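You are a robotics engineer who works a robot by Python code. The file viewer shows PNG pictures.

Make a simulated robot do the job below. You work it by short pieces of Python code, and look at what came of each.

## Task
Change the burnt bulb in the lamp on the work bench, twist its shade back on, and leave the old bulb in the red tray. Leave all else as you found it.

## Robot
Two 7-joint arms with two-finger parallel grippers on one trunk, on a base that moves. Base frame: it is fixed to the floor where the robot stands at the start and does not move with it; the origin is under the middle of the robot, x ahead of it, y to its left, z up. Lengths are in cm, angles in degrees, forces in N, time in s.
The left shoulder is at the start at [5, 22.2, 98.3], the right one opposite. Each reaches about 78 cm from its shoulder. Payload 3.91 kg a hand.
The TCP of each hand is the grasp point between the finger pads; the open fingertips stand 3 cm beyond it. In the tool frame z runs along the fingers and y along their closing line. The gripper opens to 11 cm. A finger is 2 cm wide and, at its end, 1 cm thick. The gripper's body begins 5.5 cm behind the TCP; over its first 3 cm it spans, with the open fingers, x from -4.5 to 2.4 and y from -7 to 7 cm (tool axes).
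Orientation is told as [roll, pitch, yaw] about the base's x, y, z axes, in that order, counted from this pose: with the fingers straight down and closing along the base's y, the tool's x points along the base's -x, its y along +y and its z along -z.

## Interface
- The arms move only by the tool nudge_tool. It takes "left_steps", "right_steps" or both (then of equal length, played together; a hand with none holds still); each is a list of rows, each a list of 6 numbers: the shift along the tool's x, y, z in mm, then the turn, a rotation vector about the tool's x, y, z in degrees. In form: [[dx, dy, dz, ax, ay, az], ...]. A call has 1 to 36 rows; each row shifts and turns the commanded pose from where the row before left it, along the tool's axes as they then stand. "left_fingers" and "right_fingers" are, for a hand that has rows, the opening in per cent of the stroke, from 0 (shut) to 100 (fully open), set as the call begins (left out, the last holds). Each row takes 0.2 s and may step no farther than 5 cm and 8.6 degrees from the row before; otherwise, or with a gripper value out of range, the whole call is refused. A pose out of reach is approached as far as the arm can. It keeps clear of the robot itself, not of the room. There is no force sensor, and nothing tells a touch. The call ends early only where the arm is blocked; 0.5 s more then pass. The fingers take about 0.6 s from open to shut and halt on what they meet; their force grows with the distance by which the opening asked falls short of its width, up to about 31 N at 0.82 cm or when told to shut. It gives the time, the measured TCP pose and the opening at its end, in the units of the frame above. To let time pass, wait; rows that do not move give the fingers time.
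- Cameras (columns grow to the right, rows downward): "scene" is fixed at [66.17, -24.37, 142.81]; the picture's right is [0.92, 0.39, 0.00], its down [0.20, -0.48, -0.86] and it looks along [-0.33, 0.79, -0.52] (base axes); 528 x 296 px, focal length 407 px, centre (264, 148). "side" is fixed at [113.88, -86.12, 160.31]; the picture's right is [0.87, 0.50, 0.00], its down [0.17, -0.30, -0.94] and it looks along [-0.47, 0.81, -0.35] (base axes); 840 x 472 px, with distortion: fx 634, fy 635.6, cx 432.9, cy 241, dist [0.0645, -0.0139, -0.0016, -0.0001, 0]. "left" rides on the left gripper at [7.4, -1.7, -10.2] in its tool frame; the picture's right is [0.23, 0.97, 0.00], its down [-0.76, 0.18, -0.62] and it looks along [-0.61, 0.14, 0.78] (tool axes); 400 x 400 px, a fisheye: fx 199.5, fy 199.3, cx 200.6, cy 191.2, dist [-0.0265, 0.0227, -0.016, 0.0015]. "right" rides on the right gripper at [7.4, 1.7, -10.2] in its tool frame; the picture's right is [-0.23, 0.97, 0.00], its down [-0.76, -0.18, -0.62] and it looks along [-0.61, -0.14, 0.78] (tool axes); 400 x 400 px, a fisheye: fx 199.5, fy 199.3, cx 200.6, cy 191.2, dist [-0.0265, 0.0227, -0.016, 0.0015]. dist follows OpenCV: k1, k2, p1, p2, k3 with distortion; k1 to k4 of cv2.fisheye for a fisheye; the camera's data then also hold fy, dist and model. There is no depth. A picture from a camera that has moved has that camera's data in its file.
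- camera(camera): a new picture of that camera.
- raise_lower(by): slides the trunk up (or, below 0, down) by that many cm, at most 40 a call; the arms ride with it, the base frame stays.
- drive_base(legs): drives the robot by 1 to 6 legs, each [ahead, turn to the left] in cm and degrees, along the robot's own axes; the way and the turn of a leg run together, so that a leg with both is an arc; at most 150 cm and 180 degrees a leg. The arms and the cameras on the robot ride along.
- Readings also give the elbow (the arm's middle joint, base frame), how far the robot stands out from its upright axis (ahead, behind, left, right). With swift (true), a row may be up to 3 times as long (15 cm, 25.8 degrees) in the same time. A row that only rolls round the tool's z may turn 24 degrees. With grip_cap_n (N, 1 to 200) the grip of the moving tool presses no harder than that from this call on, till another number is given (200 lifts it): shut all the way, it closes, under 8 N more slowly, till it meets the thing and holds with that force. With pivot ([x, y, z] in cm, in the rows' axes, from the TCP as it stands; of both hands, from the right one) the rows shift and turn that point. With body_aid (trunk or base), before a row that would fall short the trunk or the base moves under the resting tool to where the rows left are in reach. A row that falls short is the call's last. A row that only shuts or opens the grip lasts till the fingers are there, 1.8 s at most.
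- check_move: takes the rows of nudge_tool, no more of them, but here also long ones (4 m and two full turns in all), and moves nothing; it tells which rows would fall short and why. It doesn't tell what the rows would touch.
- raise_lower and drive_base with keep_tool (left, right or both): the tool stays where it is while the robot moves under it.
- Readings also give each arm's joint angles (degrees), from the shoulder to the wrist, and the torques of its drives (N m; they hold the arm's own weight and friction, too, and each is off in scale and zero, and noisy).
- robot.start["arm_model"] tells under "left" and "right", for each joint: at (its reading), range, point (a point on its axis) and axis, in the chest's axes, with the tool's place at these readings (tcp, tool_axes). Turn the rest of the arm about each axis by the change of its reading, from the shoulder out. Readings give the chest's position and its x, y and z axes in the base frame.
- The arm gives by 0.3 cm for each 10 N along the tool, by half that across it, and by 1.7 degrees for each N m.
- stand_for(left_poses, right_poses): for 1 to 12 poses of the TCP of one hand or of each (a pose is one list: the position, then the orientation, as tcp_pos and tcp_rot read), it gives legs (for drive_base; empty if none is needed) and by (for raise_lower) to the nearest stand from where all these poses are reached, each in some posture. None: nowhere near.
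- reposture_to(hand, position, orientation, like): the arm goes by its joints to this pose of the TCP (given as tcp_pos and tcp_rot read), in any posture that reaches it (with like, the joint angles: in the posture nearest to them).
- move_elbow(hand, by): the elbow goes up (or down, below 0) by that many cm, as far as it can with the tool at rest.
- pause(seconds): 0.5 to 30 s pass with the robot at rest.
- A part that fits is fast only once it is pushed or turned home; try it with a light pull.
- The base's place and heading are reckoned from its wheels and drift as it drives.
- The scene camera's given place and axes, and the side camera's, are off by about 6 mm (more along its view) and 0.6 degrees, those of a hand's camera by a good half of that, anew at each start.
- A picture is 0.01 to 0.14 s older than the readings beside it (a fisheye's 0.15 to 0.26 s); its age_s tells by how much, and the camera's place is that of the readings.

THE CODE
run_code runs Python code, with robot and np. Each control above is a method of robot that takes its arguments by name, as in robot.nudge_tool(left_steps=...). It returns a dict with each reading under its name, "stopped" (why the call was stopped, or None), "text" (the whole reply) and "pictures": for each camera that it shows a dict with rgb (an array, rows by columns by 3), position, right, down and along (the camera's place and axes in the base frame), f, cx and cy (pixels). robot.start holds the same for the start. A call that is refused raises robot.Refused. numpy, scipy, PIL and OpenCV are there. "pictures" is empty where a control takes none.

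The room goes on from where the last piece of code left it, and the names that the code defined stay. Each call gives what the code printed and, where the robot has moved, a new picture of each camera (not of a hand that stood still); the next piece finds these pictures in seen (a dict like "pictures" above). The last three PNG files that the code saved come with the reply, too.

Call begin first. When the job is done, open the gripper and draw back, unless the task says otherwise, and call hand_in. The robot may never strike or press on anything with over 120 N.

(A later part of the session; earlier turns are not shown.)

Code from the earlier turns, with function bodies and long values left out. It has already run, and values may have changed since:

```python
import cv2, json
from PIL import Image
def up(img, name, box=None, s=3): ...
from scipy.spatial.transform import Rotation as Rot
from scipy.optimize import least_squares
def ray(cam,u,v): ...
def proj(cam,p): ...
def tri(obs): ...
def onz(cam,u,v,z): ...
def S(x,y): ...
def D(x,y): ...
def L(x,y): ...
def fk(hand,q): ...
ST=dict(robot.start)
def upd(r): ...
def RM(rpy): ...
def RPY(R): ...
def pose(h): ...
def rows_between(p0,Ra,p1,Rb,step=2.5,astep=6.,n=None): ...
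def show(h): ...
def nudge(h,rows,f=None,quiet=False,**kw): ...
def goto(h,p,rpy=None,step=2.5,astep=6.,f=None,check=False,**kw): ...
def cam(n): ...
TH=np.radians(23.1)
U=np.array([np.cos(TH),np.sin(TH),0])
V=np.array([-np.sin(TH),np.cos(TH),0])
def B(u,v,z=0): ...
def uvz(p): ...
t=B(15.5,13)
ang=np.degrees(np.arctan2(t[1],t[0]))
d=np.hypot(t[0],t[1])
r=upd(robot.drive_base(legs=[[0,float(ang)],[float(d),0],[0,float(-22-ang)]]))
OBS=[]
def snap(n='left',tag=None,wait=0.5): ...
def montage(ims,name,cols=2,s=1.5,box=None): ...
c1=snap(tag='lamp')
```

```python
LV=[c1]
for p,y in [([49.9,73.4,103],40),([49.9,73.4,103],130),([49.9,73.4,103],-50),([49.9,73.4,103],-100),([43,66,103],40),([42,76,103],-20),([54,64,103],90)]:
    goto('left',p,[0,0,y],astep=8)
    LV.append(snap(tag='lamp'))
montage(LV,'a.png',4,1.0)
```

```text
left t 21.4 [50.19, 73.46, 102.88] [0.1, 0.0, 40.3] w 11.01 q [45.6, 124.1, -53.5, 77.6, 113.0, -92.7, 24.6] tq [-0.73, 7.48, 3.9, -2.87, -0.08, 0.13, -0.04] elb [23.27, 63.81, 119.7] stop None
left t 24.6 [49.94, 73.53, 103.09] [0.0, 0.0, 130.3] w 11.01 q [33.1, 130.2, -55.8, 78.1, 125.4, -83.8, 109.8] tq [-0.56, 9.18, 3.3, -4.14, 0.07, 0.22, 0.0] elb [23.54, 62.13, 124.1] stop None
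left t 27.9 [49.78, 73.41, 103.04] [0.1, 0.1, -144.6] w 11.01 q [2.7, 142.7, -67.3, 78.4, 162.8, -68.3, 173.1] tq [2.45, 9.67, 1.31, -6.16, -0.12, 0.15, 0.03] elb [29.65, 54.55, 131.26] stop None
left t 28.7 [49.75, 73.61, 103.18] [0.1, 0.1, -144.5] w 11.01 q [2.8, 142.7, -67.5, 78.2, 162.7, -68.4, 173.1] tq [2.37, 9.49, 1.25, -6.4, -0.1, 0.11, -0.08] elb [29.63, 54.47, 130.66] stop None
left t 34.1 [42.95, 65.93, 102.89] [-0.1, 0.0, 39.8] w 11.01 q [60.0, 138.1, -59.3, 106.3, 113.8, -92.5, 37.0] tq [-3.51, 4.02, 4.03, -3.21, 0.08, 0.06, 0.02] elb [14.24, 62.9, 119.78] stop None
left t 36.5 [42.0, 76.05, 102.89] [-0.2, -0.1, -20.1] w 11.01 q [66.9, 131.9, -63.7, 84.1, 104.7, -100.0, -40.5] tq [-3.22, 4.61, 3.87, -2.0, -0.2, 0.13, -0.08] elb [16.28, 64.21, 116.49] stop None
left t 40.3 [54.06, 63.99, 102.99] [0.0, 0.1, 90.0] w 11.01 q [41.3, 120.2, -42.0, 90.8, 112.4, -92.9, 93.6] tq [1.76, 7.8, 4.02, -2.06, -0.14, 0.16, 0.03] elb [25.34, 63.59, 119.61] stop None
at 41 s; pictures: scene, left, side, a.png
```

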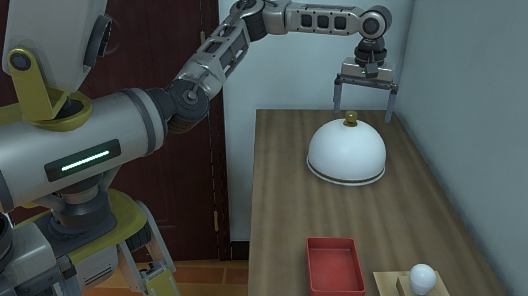

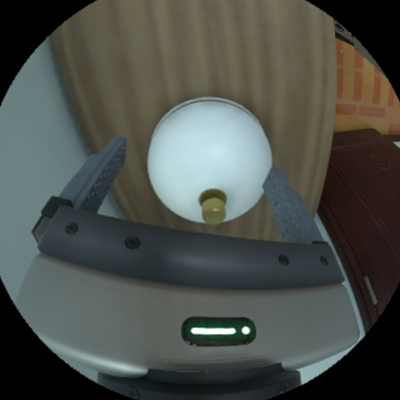

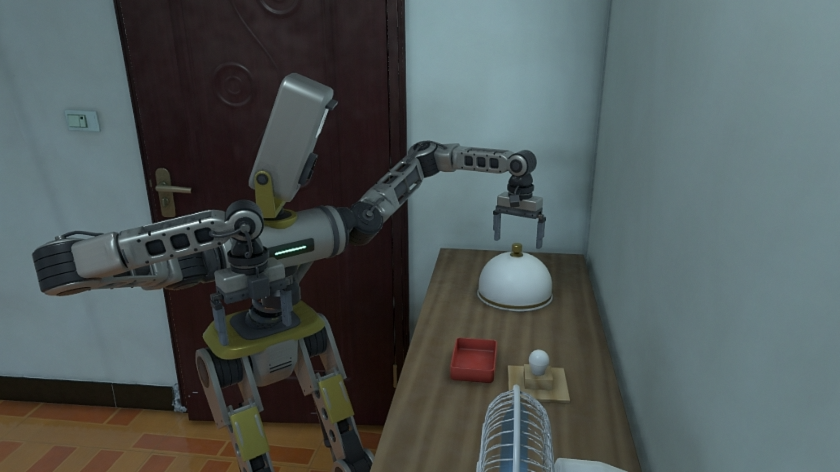

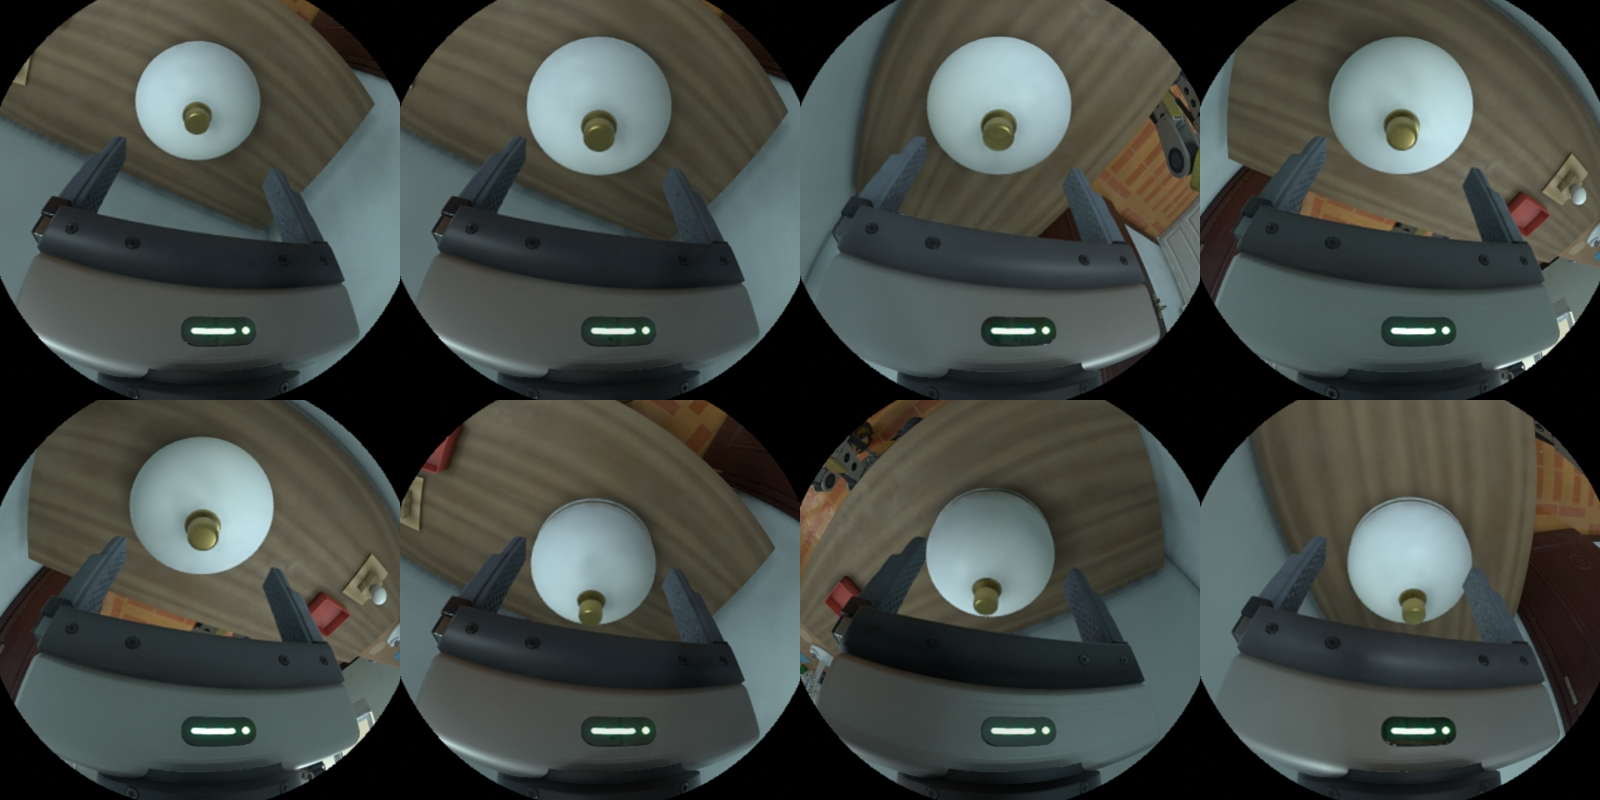

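```python
from scipy import ndimage as ndi
def radial_edges(img,c,r0,r1,angs,sign=-1,chan=None,minamp=20):
    g=img.astype(float); g=g[...,2] if chan is None else chan(g)
    pts=[]
    rr=np.arange(r0,r1,0.25)
    for a in angs:
        x=c[0]+rr*np.cos(a); y=c[1]+rr*np.sin(a)
        v=ndi.map_coordinates(g,[y,x],order=1,mode='nearest')
        d=ndi.gaussian_filter1d(v,3,order=1)*sign
        i=np.argmax(d)
        if d[i]*10<minamp or i<3 or i>len(d)-4: continue
        w=np.clip(d[max(i-6,0):i+7]-d[i]*0.5,0,None); r=(w*rr[max(i-6,0):i+7]).sum()/w.sum()
        pts.append([c[0]+r*np.cos(a),c[1]+r*np.sin(a)])
    return np.array(pts)
def corr(c,x):
    # camera with mounting correction x (tool frame shift cm, rotvec deg)
    c=dict(c); R=c['R']; dR=R@Rot.from_rotvec(np.radians(x[3:6])).as_matrix()@R.T
    c['position']=np.array(c['position'])+R@np.array(x[:3])
    for k in('right','down','along'): c[k]=dR@np.array(c[k])
    return c
def rays(c,pts): return np.array([ray(c,u,v)[1] for u,v in pts])
def camrays(c,pts):
    W=rays(c,pts); return W@np.array([c['right'],c['down'],c['along']]).T
def toworld(c,cr): return cr@np.array([c['right'],c['down'],c['along']])
cent=[(198,100),(199,105),(199,105),(201,105),(201,105),(193,163),(190,155),(210,162)]
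rad=[61,70,70,70,70,62,64,61]
ED=[];ims=[]
for i,c in enumerate(LV):
    angs=np.radians(np.arange(0,360,4)) if i<5 else np.radians([a for a in range(-20,200,4) if not 60<a<120])
    e=radial_edges(c['rgb'],cent[i],rad[i]-7,rad[i]+7,angs); ED.append(e)
    im=cv2.resize(c['rgb'],None,fx=2,fy=2)
    for u,v in e: cv2.circle(im,(int(u*2+1),int(v*2+1)),1,(255,0,0),-1)
    ims.append(im[40:480,220:580])
montage(ims,'a.png',4,1)
CR=[camrays(c,e) for c,e in zip(LV,ED)]
def res(x,prior=True):
    out=[]
    for c,cr in zip(LV,CR):
        cc=corr(c,x[5:]); d=toworld(cc,cr); s=np.array([1,1,x[3]/x[4]])
        o=(cc['position']-x[:3])*s; d=d*s; d/=np.linalg.norm(d,axis=1)[:,None]
        out.append((np.linalg.norm(np.cross(d,o),axis=1)-x[3])/0.3)
    out.append(x[5:8]/0.3); out.append(x[8:]/0.35)
    return np.concatenate(out)
s=least_squares(res,np.r_[49.9,73.4,82,10.5,10.5,np.zeros(6)],loss='soft_l1',f_scale=0.5); print(s.x.round(2),np.std(res(s.x))*0.3)
for c in LV: print(c['tcp'],RPY(c['R']).round(1),(c['R'].T@(c['position']-c['tcp'])).round(2))
```

```text
[ 5.002e+01  7.339e+01  8.349e+01  1.061e+01  9.880e+00 -7.000e-02
  1.900e-01 -0.000e+00 -2.200e-01 -1.200e-01  8.000e-02] 0.08330783347764215
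[ 49.68  73.41 108.07] [ 0.1  0.1 39.7] [ 7.34 -1.77 -9.93]
[ 50.17  73.48 102.88] [ 0.1  0.1 40.3] [  7.43  -1.72 -10.11]
[ 49.92  73.55 103.09] [  0.    0.  130.3] [ 7.43 -1.65 -9.95]
[ 49.74  73.42 103.05] [ 1.000e-01  1.000e-01 -1.445e+02] [  7.36  -1.88 -10.23]
[ 49.75  73.6  103.16] [ 1.000e-01  1.000e-01 -1.445e+02] [  7.26  -1.73 -10.12]
[ 42.98  65.96 102.93] [-0.1  0.1 40. ] [  7.32  -1.69 -10.09]
[ 41.96  76.06 102.9 ] [ -0.1  -0.1 -20. ] [  7.33  -1.77 -10.16]
[ 54.02  63.97 102.99] [ 0.  -0.1 90. ] [  7.49  -1.79 -10.08]
at 41 s; pictures: a.png
```

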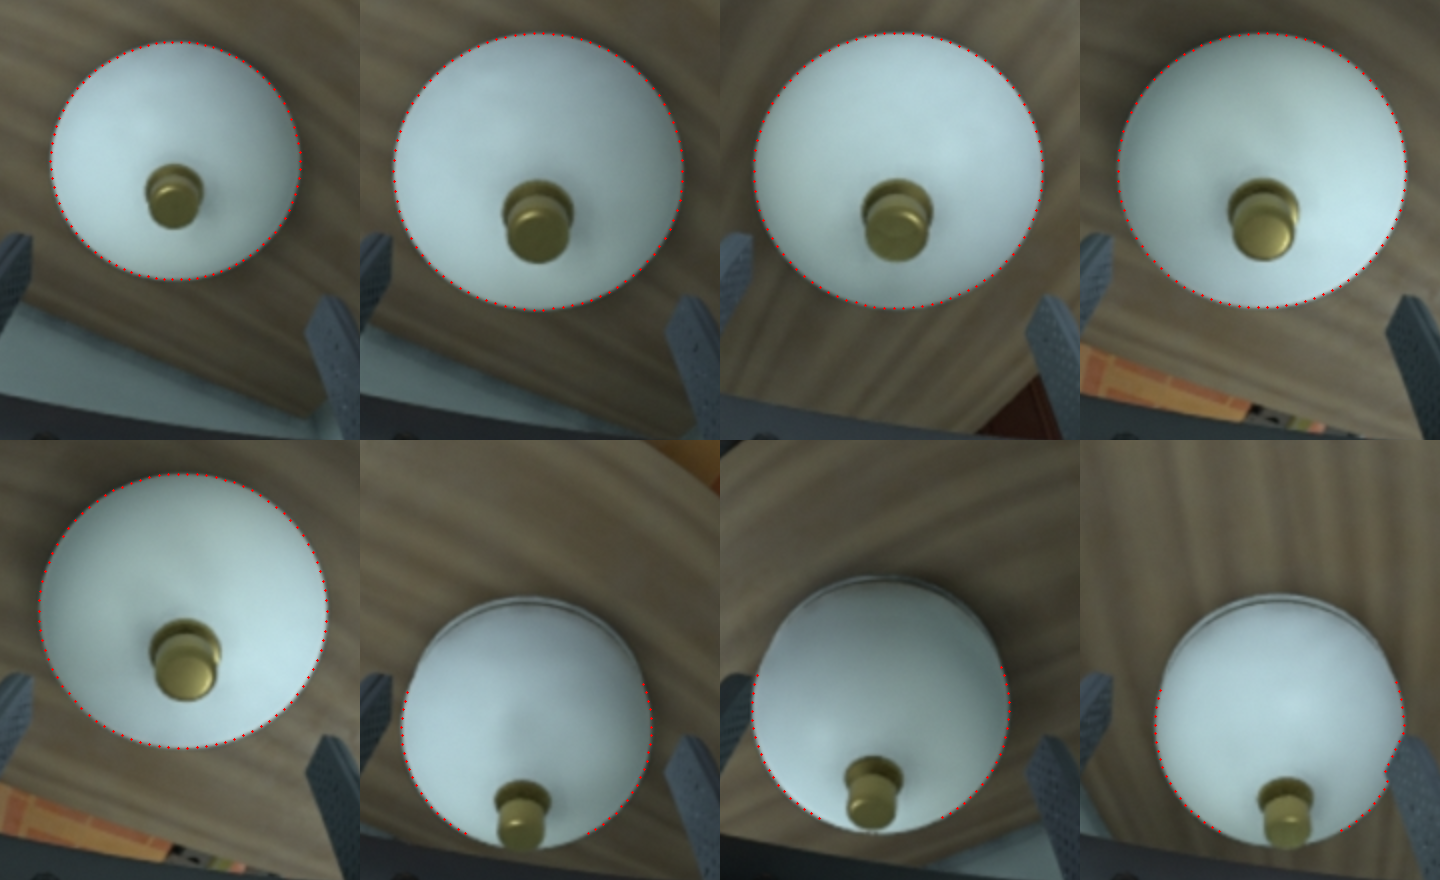

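```python
np.set_printoptions(suppress=True,precision=2,linewidth=160)
XC=s.x[5:].copy(); LAMP=s.x[:2].copy()
goto('left',[55,56,100],[0,-20,90])
goto('left',[55,54,92],[0,-45,95])
cs=snap(tag='lampside')
up(cs['rgb'],'a.png',(80,40,330,270),5)
```

```text
left t 42.0 [54.94, 56.02, 99.99] [-0.2, -20.4, 90.1] w 11.01 q [24.0, 117.6, -25.4, 111.8, 96.5, -92.6, 121.9] tq [4.22, 7.48, 3.6, -2.68, -0.32, 0.06, -0.08] elb [29.57, 62.47, 120.88] stop None
left t 43.4 [55.08, 53.74, 91.93] [0.3, -44.7, 94.9] w 11.01 q [-21.2, 114.2, 1.0, 117.0, 78.9, -100.0, 150.3] tq [7.21, 6.59, 3.04, -1.5, -0.47, -0.25, -0.08] elb [38.93, 58.95, 118.69] stop None
at 44 s; pictures: scene, left, side, a.png
```

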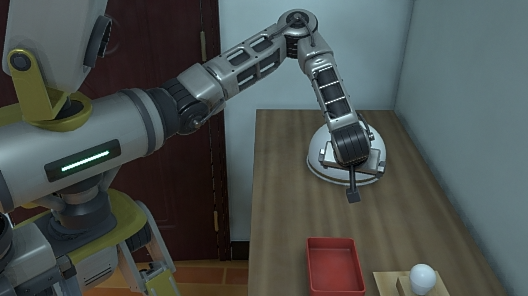

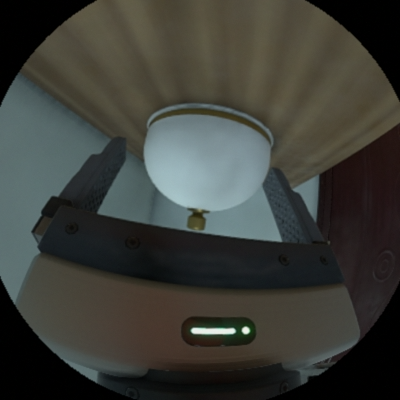

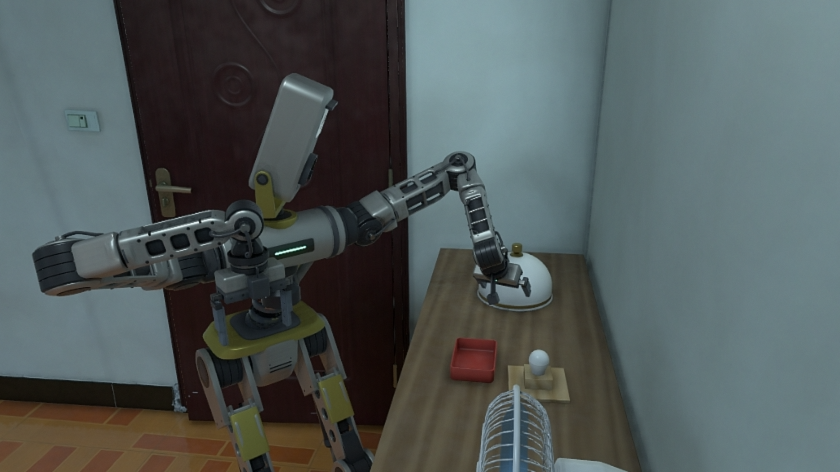

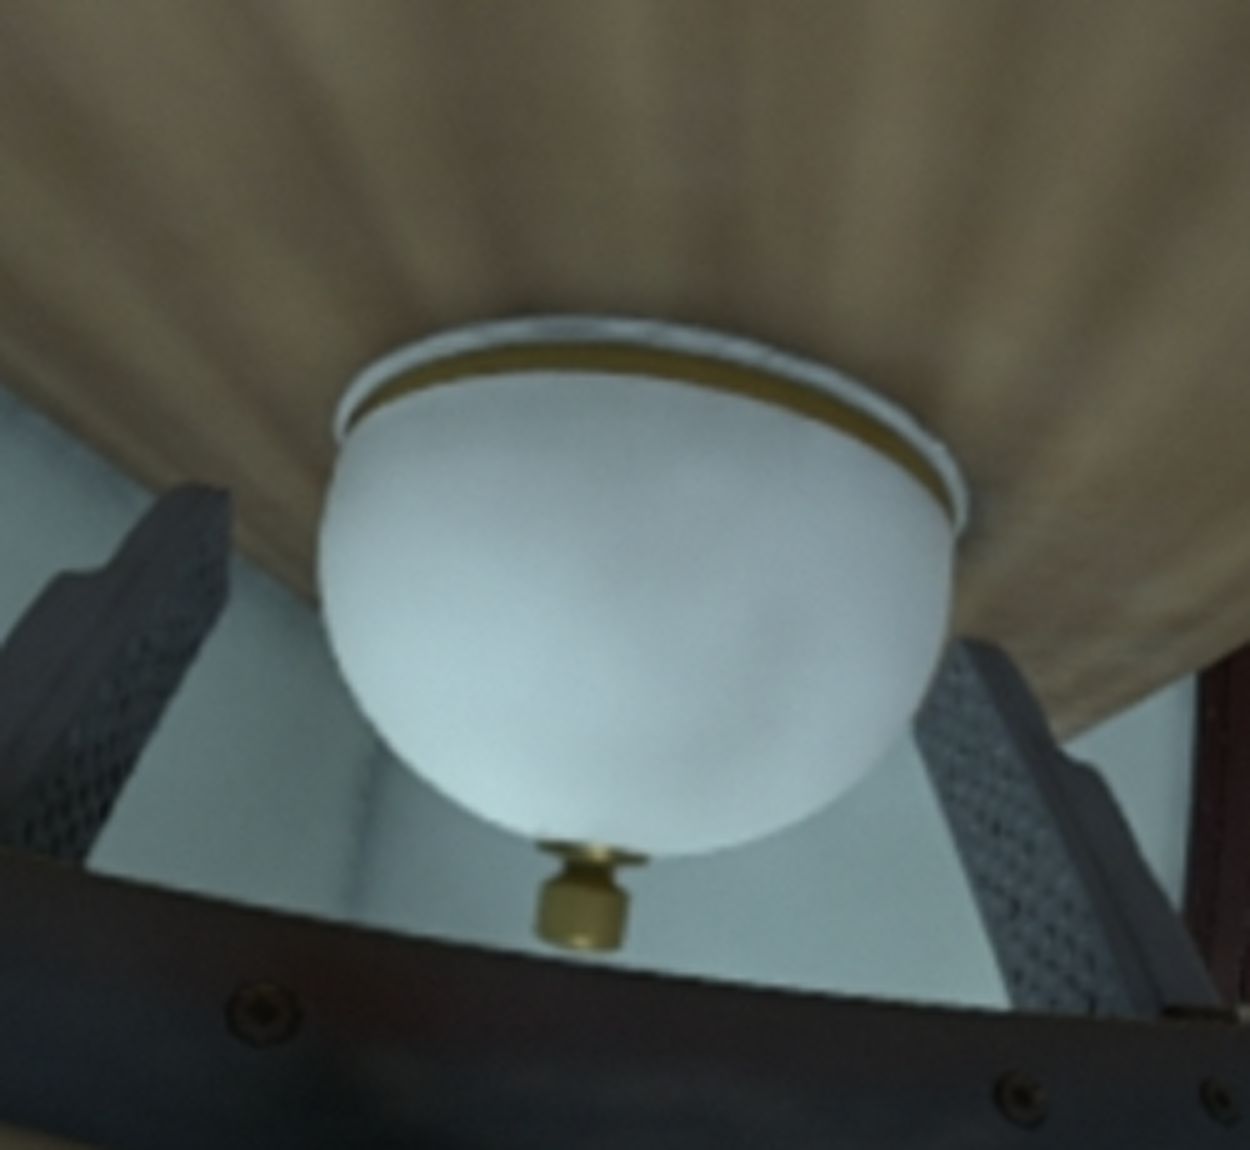

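```python
def rz(c,u,v,ax):
    o,d=ray(c,u,v); t=((np.array(ax)-o[:2])@d[:2])/(d[:2]@d[:2]); p=o+t*d
    n=np.array([-d[1],d[0]])/np.hypot(d[0],d[1])
    return round(float((p[:2]-ax)@n),2),round(float(p[2]),2)
cc=corr(cs,XC); print(cc['position'])
def Z(x,y,box,s): return (box[0]+(x+.5)/s-.5,box[1]+(y+.5)/s-.5)
bx=(80,40)
for n,(x,y) in dict(topL=(537,938),topR=(621,947),top=(580,952),lowL=(540,885),lowR=(628,895),neckL=(565,865),neckR=(610,868),flL=(538,845),flR=(649,859),domeL=(320,560),domeR=(950,580),plateL=(335,430),plateR=(969,505)).items():
    print(n,rz(cc,*Z(x,y,bx,5),LAMP))
def oncyl(c,u,v,ax,r,far=False):
    o,d=ray(c,u,v); q=o[:2]-ax; a=d[:2]@d[:2]; b=2*q@d[:2]; k=q@q-r*r
    t=(-b+(1 if far else -1)*np.sqrt(b*b-4*a*k))/(2*a); return (o+t*d).round(2)
print('band top',oncyl(cc,*Z(600,371,bx,5),LAMP,10.6),'band bottom',oncyl(cc,*Z(600,342,bx,5),LAMP,10.6),'plate bottom',oncyl(cc,*Z(600,316,bx,5),LAMP,11.1))
up(cs['rgb'],'a.png',(175,195,220,240),16)
```

```text
[57.61 41.66 94.07]
topL (-1.25, 96.06)
topR (1.5, 95.93)
top (0.21, 96.3)
lowL (-1.42, 94.33)
lowR (1.47, 94.21)
neckL (-0.71, 93.56)
neckR (0.76, 93.43)
flL (-1.68, 93.05)
flR (1.97, 92.95)
domeL (-10.37, 85.44)
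domeR (10.72, 82.9)
plateL (-10.92, 81.03)
plateR (11.23, 80.27)
band top [53.99 63.56 81.6 ] band bottom [54.12 63.61 80.72] plate bottom [54.32 63.15 80.23]
at 44 s; pictures: a.png
```

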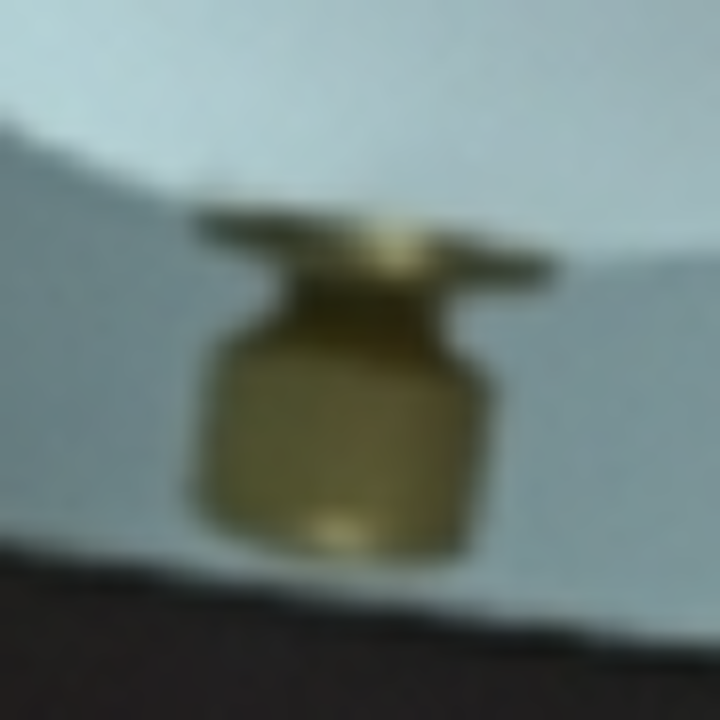

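```python
goto('left',[55,56,101],[0,-20,85],quiet=True)
goto('left',[52,64,104],[0,0,50],quiet=True)
r=upd(robot.raise_lower(by=5)); print(r['chest position'])
goto('left',[*LAMP,103],[0,0,20])
PARK=B(62.5,69.5); print(PARK,uvz(np.r_[LAMP,0]))
def chk(h,wps):
    p0,Ra=pose(h); rows=[]
    for p,rpy in wps:
        p=np.array(p,float);Rb=RM(rpy); rows+=rows_between(p0,Ra,p,Rb,8,30); p0,Ra=p,Rb
    print(len(rows),robot.check_move(**{h+'_steps':rows})['text'])
chk('left',[([*LAMP,96.5],[0,0,20]),([*LAMP,96.5],[0,0,70]),([*LAMP,112],[0,0,70]),([*PARK[:2],112],[0,0,70]),([*PARK[:2],95],[0,0,70])])
T=[]
for i in range(6):
    r=upd(robot.pause(seconds=0.5)); T.append(r['left_joint torques']+r['left_tcp_pos'])
print(np.array(T))
```

```text
[9.47, 17.76, 113.16]
left t 49.9 [50.09, 73.38, 102.9] [-0.2, 0.1, 19.7] w 11.01 q [55.8, 121.4, -63.3, 81.5, 107.6, -89.3, 6.3] tq [-0.89, 6.09, 4.0, -2.16, -0.18, 0.16, 0.01] elb [22.8, 65.18, 121.81] stop None
[30.22 88.45  0.  ] [74.81 47.88  0.  ]
12 every row is in reach
[[ -1.14   6.16   4.19  -1.86  -0.04   0.12   0.02  50.1   73.39 102.89]
 [ -0.71   6.39   4.09  -2.14  -0.03   0.12  -0.01  50.1   73.38 102.89]
 [ -0.52   6.39   4.11  -2.08  -0.03   0.13  -0.03  50.1   73.39 102.9 ]
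 [ -0.69   6.26   4.11  -2.09  -0.04   0.12  -0.03  50.1   73.39 102.9 ]
 [ -0.66   6.17   4.09  -2.06  -0.04   0.13  -0.03  50.1   73.39 102.9 ]
 [ -0.68   6.24   4.1   -2.12  -0.04   0.13  -0.03  50.1   73.39 102.9 ]]
at 53 s; pictures: scene, right, left, side
```

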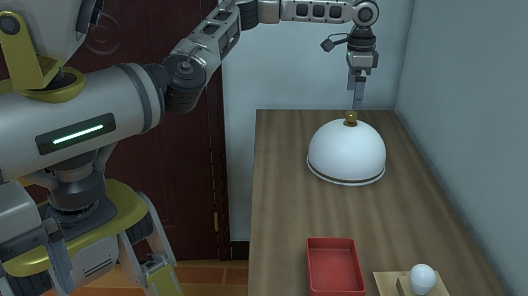

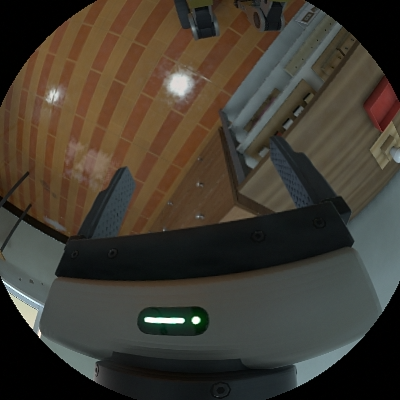

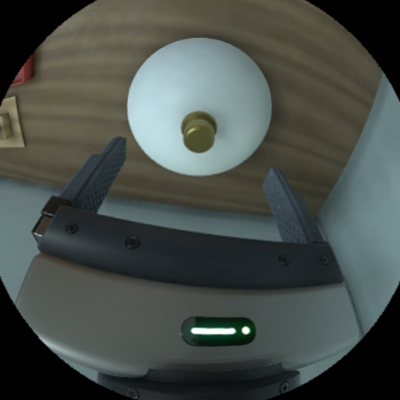

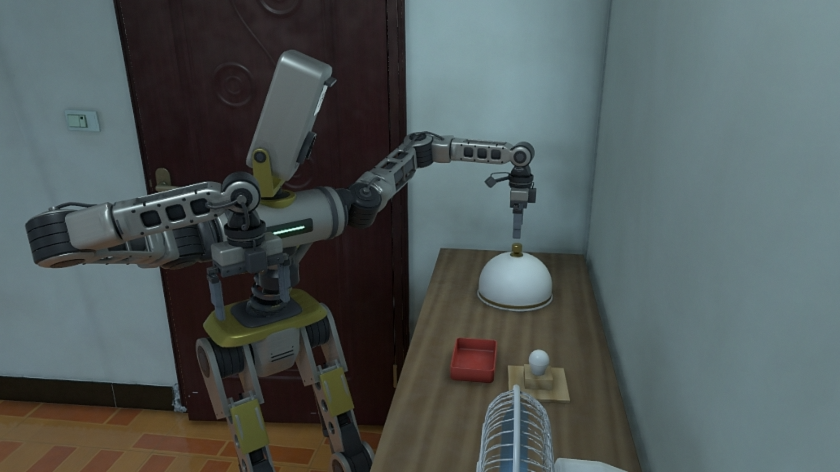

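```python
CMD={}
def sync(h):
    p,R=pose(h); CMD[h]=[p,R]
def mv(p=None,rpy=None,h='left',step=2.,astep=6.,f=None,quiet=False,n=None,**kw):
    p0,Ra=CMD[h]; p1=p0 if p is None else np.array(p,float)
    Rb=Ra if rpy is None else (RM([0,0,rpy]) if np.ndim(rpy)==0 else RM(rpy))
    rows=rows_between(p0,Ra,p1,Rb,step,astep,n)
    r=nudge(h,rows,f,quiet=True,**kw); CMD[h]=[p1,Rb]
    if not quiet: st(h)
    return r
def err(h='left'):
    p,R=pose(h); return p-CMD[h][0], np.degrees(Rot.from_matrix(R@CMD[h][1].T).as_rotvec())
def st(h='left'):
    e,a=err(h)
    print('t',ST['time_s'],'p',ST[h+'_tcp_pos'],ST[h+'_tcp_rot'],'e',e,a.round(1),'w',ST[h+'_gripper_width'],'q7',ST[h+'_joint angles'][6],'tq',ST[h+'_joint torques'],ST['stopped'] or '')
def wait(t=0.5): return upd(robot.pause(seconds=t))
sync('left')
E=[]
for z,y in [(102,20),(101,0),(100.5,-10),(100,10),(99.8,0)]:
    mv([*LAMP,z],y,f=50,quiet=True); wait(); st(); E.append(np.r_[err()])
print(np.mean(E,0))
c=snap(tag='above knob',wait=0)
up(c['rgb'],'a.png',(100,60,300,260),5)
```

```text
t 54.2 p [49.81, 73.5, 101.97] [-0.1, 0.2, 19.9] e [-0.21  0.11 -0.03] [-0.2  0.2 -0.1] w 5.51 q7 6.4 tq [-0.97, 5.92, 4.08, -2.11, -0.04, 0.13, -0.03] 
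t 55.9 p [49.95, 73.27, 101.02] [-0.1, 0.2, -0.2] e [-0.07 -0.12  0.02] [-0.1  0.2 -0.2] w 5.51 q7 -13.0 tq [-1.0, 5.84, 4.19, -2.04, -0.06, 0.12, 0.03] 
t 57.2 p [49.91, 73.4, 100.46] [-0.2, 0.2, -10.1] e [-0.11  0.01 -0.04] [-0.2  0.2 -0.1] w 5.51 q7 -22.9 tq [-0.95, 5.98, 4.11, -1.93, -0.05, 0.12, -0.01] 
t 58.8 p [49.99, 73.49, 100.07] [0.0, 0.1, 9.9] e [-0.03  0.1   0.07] [-0.   0.1 -0.1] w 5.51 q7 -3.1 tq [-0.53, 5.85, 4.08, -2.11, -0.06, 0.12, -0.07] 
t 60.1 p [50.06, 73.43, 99.87] [0.1, 0.2, 0.0] e [0.04 0.04 0.07] [ 0.1  0.2 -0. ] w 5.51 q7 -12.7 tq [-0.8, 5.7, 4.13, -2.13, -0.05, 0.13, 0.03] 
[-0.08  0.03  0.02 -0.07  0.18 -0.1 ]
at 60 s; pictures: scene, left, side, a.png
```

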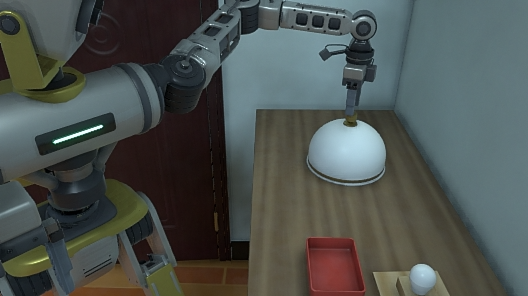

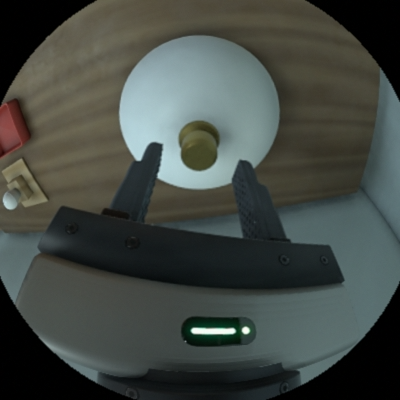

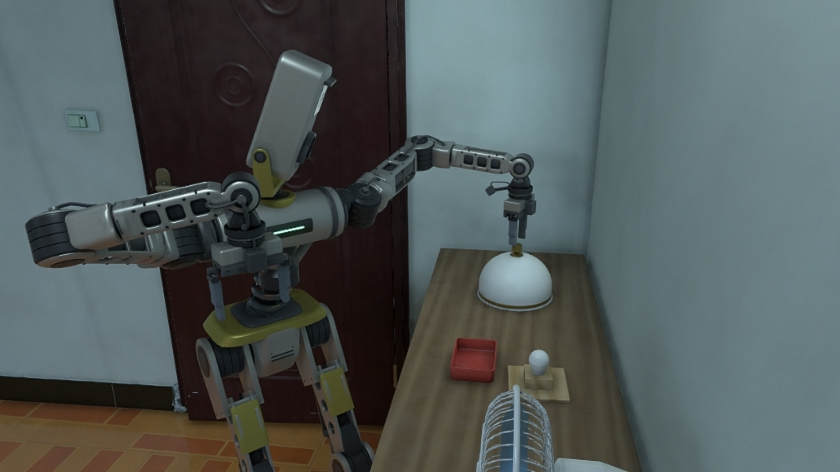

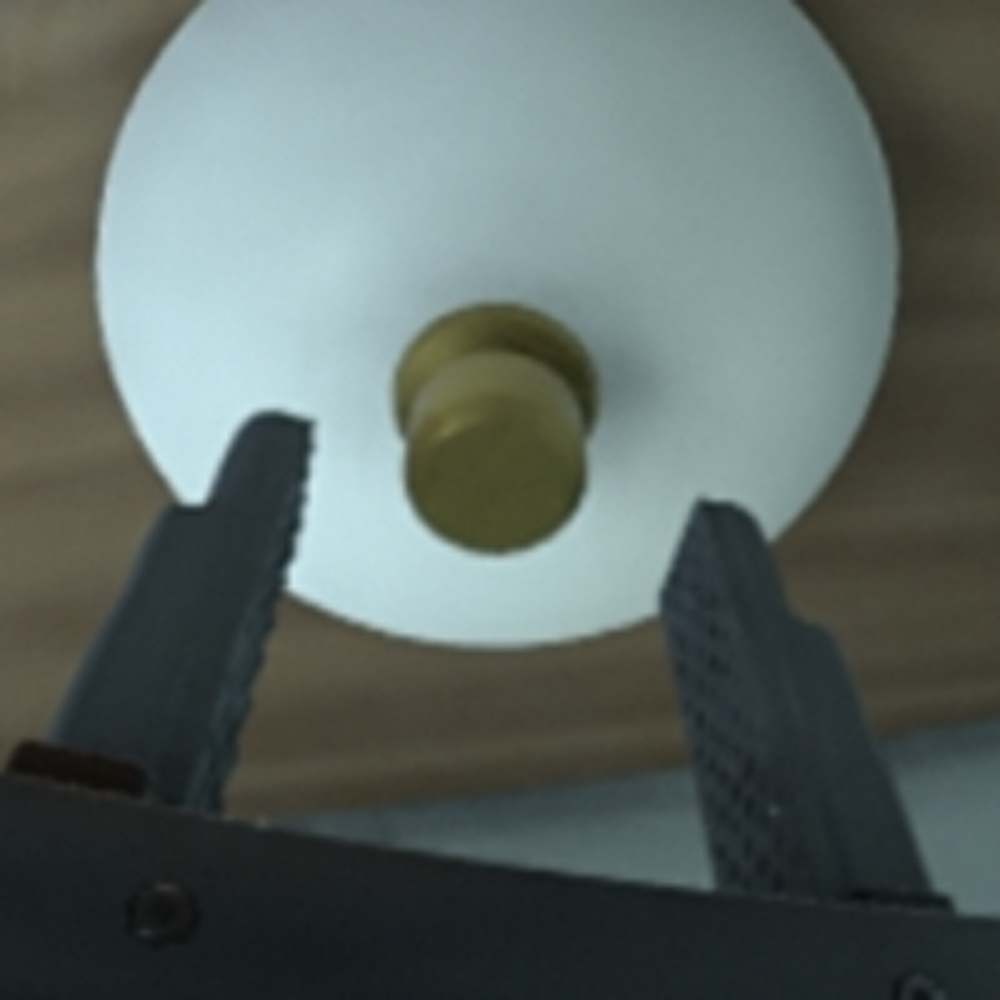

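```python
m=np.mean(E,0); CMD['left'][0]=CMD['left'][0]+m[:3]; CMD['left'][1]=Rot.from_rotvec(np.radians(m[3:])).as_matrix()@CMD['left'][1]
def circ(c,r,z,n=60): 
    a=np.linspace(0,2*np.pi,n); return np.c_[c[0]+r*np.cos(a),c[1]+r*np.sin(a),np.full(n,z)]
def overlay(c,curves,name,box,s,cor=True):
    cc=corr(c,XC) if (cor and c.get('name')=='left') else c
    im=cv2.resize(c['rgb'][box[1]:box[3],box[0]:box[2]],None,fx=s,fy=s,interpolation=cv2.INTER_CUBIC)
    for pts in curves:
        for u,v in proj(cc,pts): cv2.circle(im,(int((u-box[0]+.5)*s),int((v-box[1]+.5)*s)),1,(255,0,0),-1)
    if name: Image.fromarray(im).save(name)
    return im
def tips(c,w):
    return np.array([c['tcp']+c['R']@np.array([x,sg*w/2,3]) for sg in(-1,1) for x in np.linspace(-1,1,9)])
overlay(c,[circ(LAMP,1.45,96.1),circ(LAMP,1.85,93),tips(c,5.51)],'a.png',(130,90,270,210),7)
mv([*LAMP,96.7],0,step=1)
c=snap(tag='at knob'); st()
overlay(c,[circ(LAMP,1.45,96.1),circ(LAMP,1.85,93),tips(c,5.51)],'b.png',(130,90,270,210),7)
up(cam('side')['rgb'],'c.png',(470,190,570,320),7)
```

```text
t 61.2 p [50.1, 73.36, 96.7] [0.0, 0.3, 0.1] e [ 0.08 -0.03  0.  ] [-0.   0.3  0.1] w 5.51 q7 -12.5 tq [-0.17, 5.38, 3.98, -1.74, -0.1, 0.17, 0.04] 
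t 61.7 p [50.1, 73.34, 96.72] [0.0, 0.3, 0.0] e [ 0.08 -0.05  0.02] [0.  0.3 0. ] w 5.51 q7 -12.5 tq [-0.88, 6.01, 4.1, -2.09, -0.05, 0.1, -0.03]
at 62 s; pictures: scene, left, side, a.png, b.png, c.png
```

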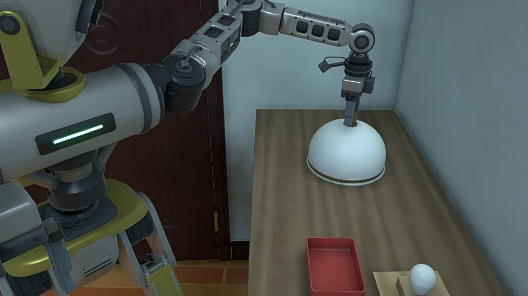

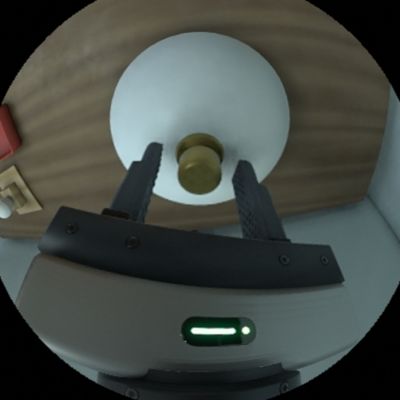

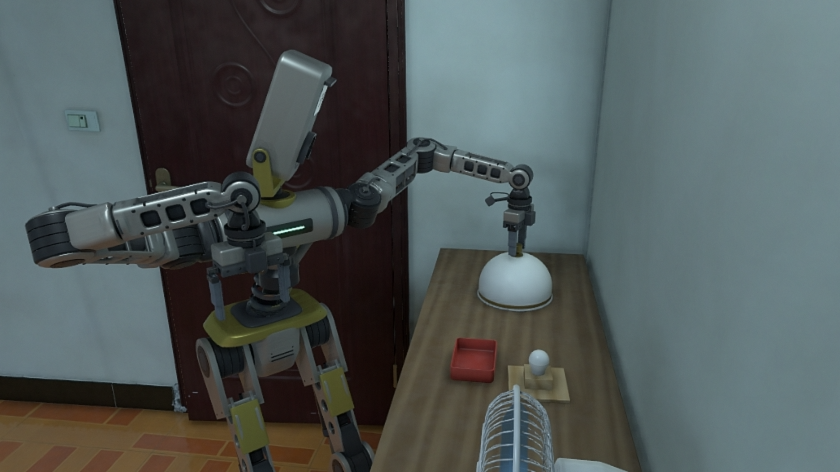

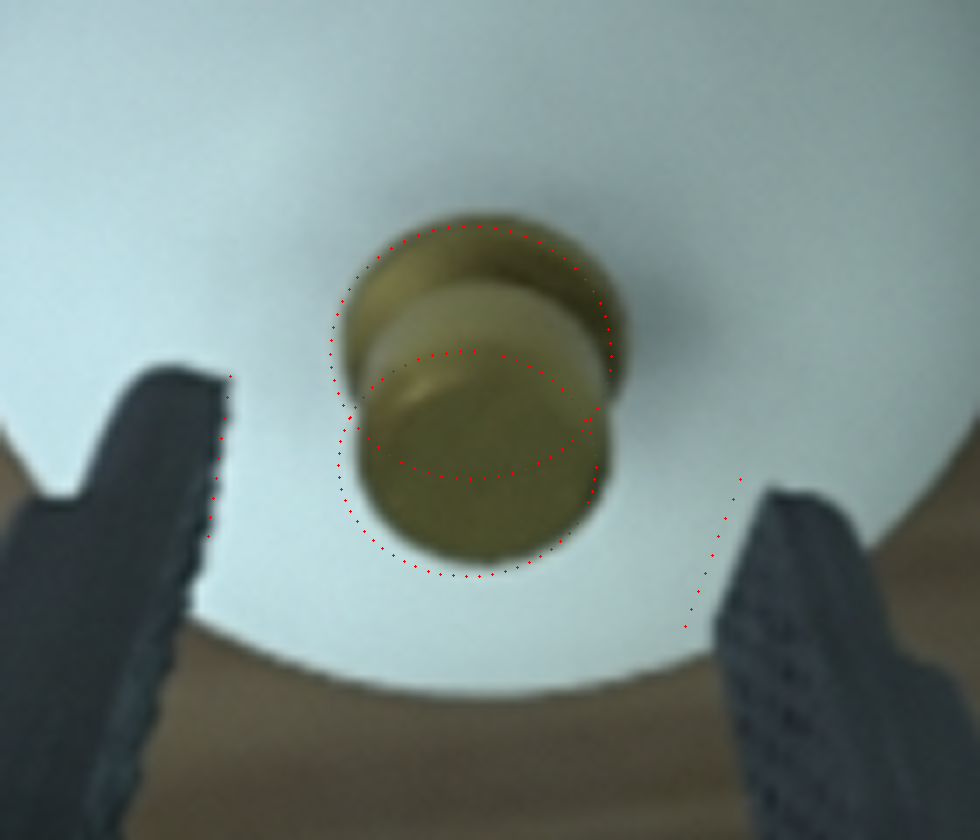

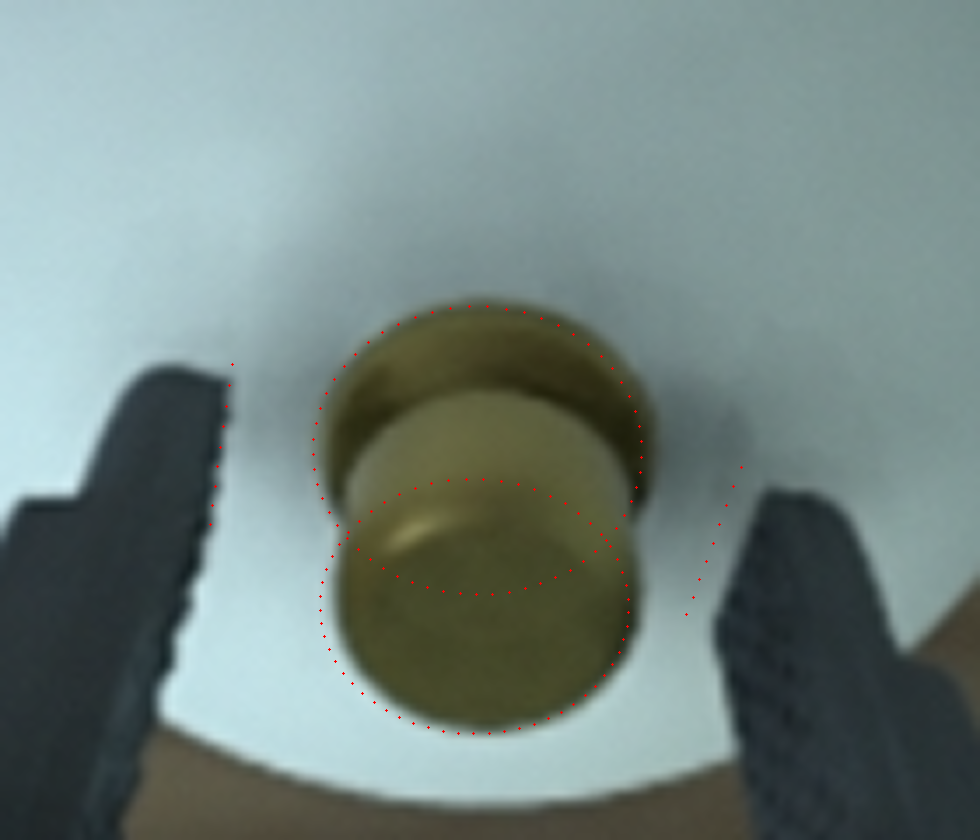

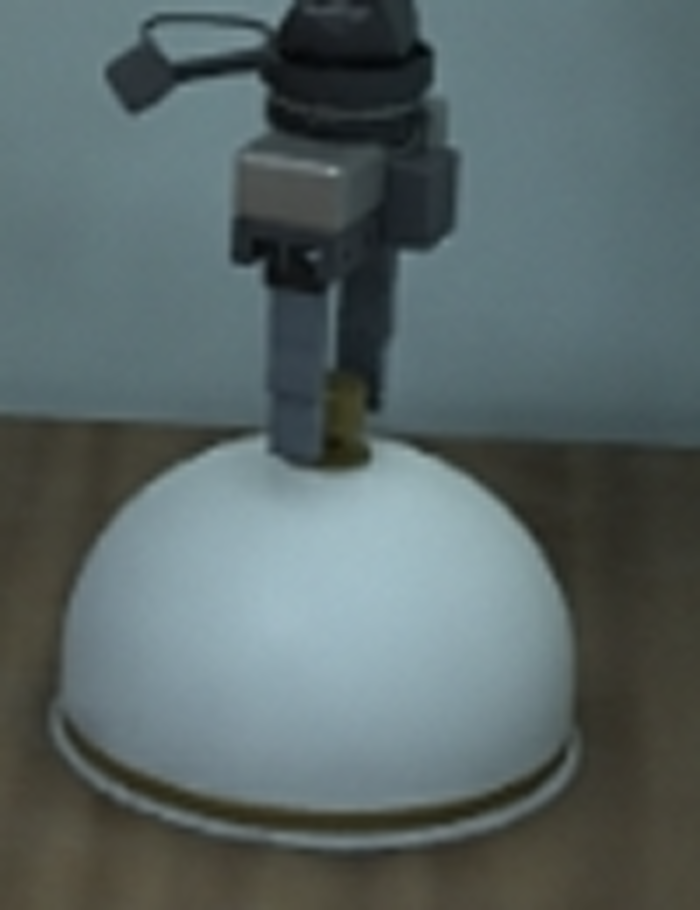

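```python
mv(f=0,n=1,grip_cap_n=25); wait(); st()
g0=snap(tag='grip0',wait=0); s0=cam('scene'); d0=cam('side')
for y in range(3,19,3):
    mv(rpy=y,quiet=True); wait(); st()
    if abs(ST['left_joint torques'][6])>0.6: break
g1=snap(tag='g1',wait=0)
montage([g0,g1],'a.png',2,3,(90,20,310,230))
```

```text
t 62.6 p [50.05, 73.38, 96.74] [0.1, -0.2, 0.0] e [ 0.03 -0.01  0.04] [ 0.1 -0.2  0. ] w 2.93 q7 -12.4 tq [-0.78, 4.9, 4.29, -1.86, 0.29, 0.09, -0.07] 
t 63.1 p [50.05, 73.38, 96.74] [0.1, -0.2, 0.0] e [ 0.03 -0.01  0.04] [ 0.1 -0.2  0. ] w 2.95 q7 -12.4 tq [-0.81, 5.4, 4.25, -1.9, 0.11, 0.12, -0.01] 
t 64.2 p [50.05, 73.37, 96.75] [0.0, -0.1, 2.5] e [ 0.03 -0.02  0.05] [ 0.  -0.1 -0.5] w 2.95 q7 -9.9 tq [-0.51, 5.77, 3.96, -2.17, 0.12, 0.1, 0.38] 
t 65.2 p [50.05, 73.35, 96.85] [0.2, -0.2, 5.5] e [ 0.03 -0.04  0.15] [ 0.2 -0.2 -0.5] w 2.95 q7 -7.0 tq [-0.61, 5.89, 3.93, -2.26, 0.08, 0.09, 0.34] 
t 66.2 p [50.05, 73.35, 96.86] [0.1, -0.1, 8.5] e [ 0.03 -0.04  0.16] [ 0.1 -0.1 -0.5] w 2.95 q7 -4.0 tq [-0.58, 5.89, 3.99, -2.27, 0.06, 0.11, 0.31] 
t 67.2 p [50.06, 73.35, 96.87] [0.1, -0.2, 11.6] e [ 0.04 -0.04  0.17] [ 0.1 -0.2 -0.4] w 2.95 q7 -0.9 tq [-0.58, 6.02, 3.98, -2.28, 0.07, 0.1, 0.23] 
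t 68.2 p [50.06, 73.35, 96.88] [0.1, -0.3, 14.7] e [ 0.04 -0.04  0.18] [ 0.2 -0.3 -0.3] w 2.95 q7 2.1 tq [-0.55, 6.01, 3.99, -2.23, 0.06, 0.13, 0.23] 
t 69.3 p [50.06, 73.34, 96.89] [0.0, -0.2, 17.8] e [ 0.04 -0.05  0.19] [ 0.1 -0.2 -0.2] w 2.95 q7 5.2 tq [-0.49, 5.97, 3.99, -2.28, 0.03, 0.12, 0.17]
at 69 s; pictures: scene, left, side, a.png
```

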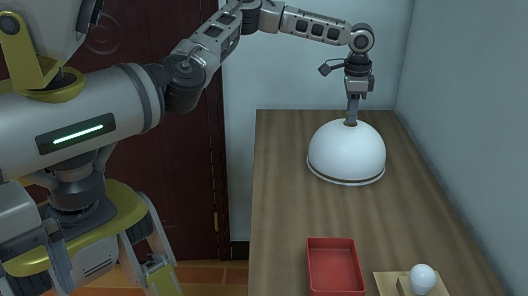

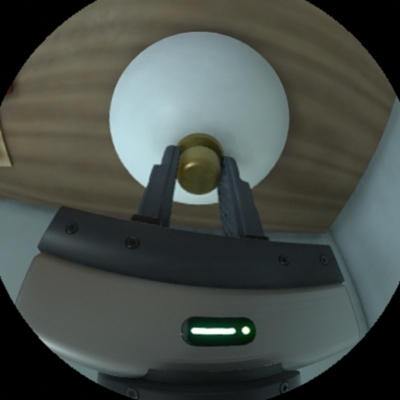

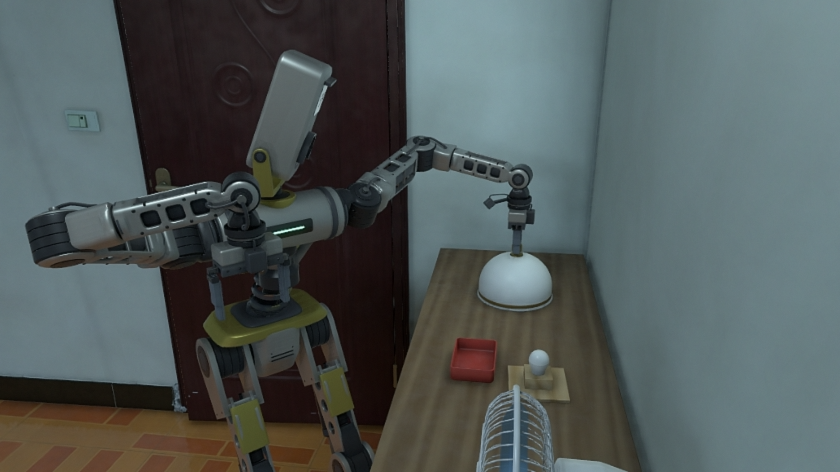

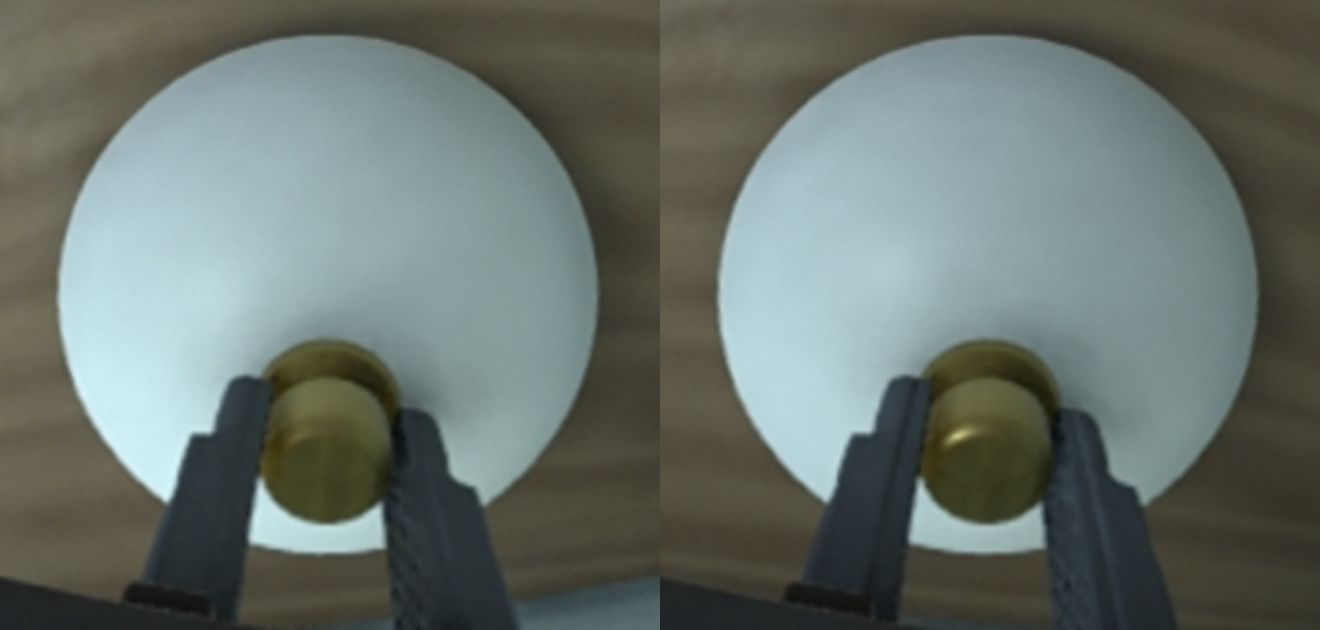

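```python
for y in range(21,64,3):
    mv(rpy=y,quiet=True); wait(); st()
    if abs(ST['left_joint torques'][6])>0.33: break
YS=y
```

```text
t 70.3 p [50.06, 73.34, 96.9] [0.1, -0.2, 20.8] e [ 0.04 -0.05  0.2 ] [ 0.2 -0.2 -0.2] w 2.95 q7 8.0 tq [-0.41, 6.1, 3.97, -2.24, -0.01, 0.12, 0.09] 
t 71.2 p [49.96, 73.28, 96.74] [0.2, -0.1, 23.9] e [-0.06 -0.11  0.04] [ 0.2 -0.  -0.1] w 2.95 q7 11.2 tq [-1.16, 5.63, 3.57, -1.69, -0.03, 0.14, 0.13] 
t 72.2 p [49.96, 73.28, 96.75] [0.0, -0.2, 26.8] e [-0.06 -0.11  0.05] [ 0.1 -0.2 -0.2] w 2.95 q7 14.1 tq [-1.01, 5.69, 3.48, -1.82, 0.1, 0.11, 0.08] 
t 73.2 p [49.96, 73.28, 96.76] [0.2, -0.2, 29.8] e [-0.06 -0.11  0.06] [ 0.3 -0.1 -0.2] w 2.95 q7 17.0 tq [-0.94, 5.76, 3.49, -1.83, 0.06, 0.12, 0.02] 
t 74.1 p [49.96, 73.27, 96.77] [0.1, -0.1, 32.8] e [-0.06 -0.12  0.07] [ 0.1 -0.  -0.2] w 2.95 q7 19.9 tq [-0.9, 5.78, 3.5, -1.95, 0.04, 0.13, 0.03] 
t 75.0 p [49.96, 73.27, 96.78] [0.2, -0.3, 35.6] e [-0.06 -0.12  0.08] [ 0.3 -0.1 -0.4] w 2.95 q7 22.8 tq [-0.97, 5.91, 3.47, -1.92, 0.01, 0.11, 0.03] 
t 76.0 p [49.96, 73.27, 96.79] [0.1, -0.1, 39.0] e [-0.06 -0.12  0.09] [ 0.1 -0.   0. ] w 2.95 q7 26.0 tq [-1.08, 6.01, 3.39, -1.99, -0.03, 0.06, 0.05] 
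t 77.0 p [49.94, 73.39, 96.86] [0.1, -0.2, 41.7] e [-0.08  0.    0.16] [ 0.2 -0.1 -0.3] w 2.95 q7 28.8 tq [-0.54, 5.93, 3.67, -2.25, -0.17, 0.43, 0.02] 
t 78.0 p [49.94, 73.39, 96.87] [0.1, -0.2, 44.7] e [-0.08  0.    0.17] [ 0.2 -0.1 -0.3] w 2.95 q7 31.7 tq [-0.62, 5.75, 3.78, -2.44, -0.15, 0.44, 0.01] 
t 78.9 p [49.94, 73.39, 96.88] [0.0, -0.1, 47.7] e [-0.08  0.    0.18] [ 0.1 -0.1 -0.3] w 2.95 q7 34.6 tq [-1.06, 5.7, 3.5, -1.99, 0.01, 0.09, 0.02] 
t 79.8 p [49.94, 73.38, 96.89] [0.2, -0.2, 50.7] e [-0.08 -0.01  0.19] [ 0.3  0.  -0.3] w 2.95 q7 37.5 tq [-0.99, 5.98, 3.4, -1.85, 0.1, 0.08, 0.02] 
t 80.7 p [49.94, 73.38, 96.9] [0.1, -0.1, 53.8] e [-0.08 -0.01  0.2 ] [ 0.1  0.  -0.2] w 2.95 q7 40.7 tq [-1.17, 5.68, 2.98, -1.68, 0.11, 0.07, 0.05] 
t 81.7 p [49.94, 73.38, 96.91] [0.0, -0.2, 56.9] e [-0.08 -0.01  0.21] [ 0.2 -0.1 -0.1] w 2.95 q7 43.6 tq [-1.24, 5.72, 2.93, -1.75, 0.06, 0.08, 0.04] 
t 82.6 p [50.08, 73.31, 96.88] [0.2, -0.2, 59.8] e [ 0.06 -0.08  0.18] [ 0.3  0.1 -0.2] w 2.95 q7 46.4 tq [-1.16, 5.78, 2.97, -1.8, 0.04, 0.09, 0.06] 
t 83.5 p [50.08, 73.31, 96.89] [0.2, -0.2, 62.7] e [ 0.06 -0.08  0.19] [ 0.3  0.1 -0.3] w 2.95 q7 49.3 tq [-1.11, 5.79, 3.05, -1.9, 0.02, 0.13, 0.05]
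at 83 s; pictures: scene, left, side
```

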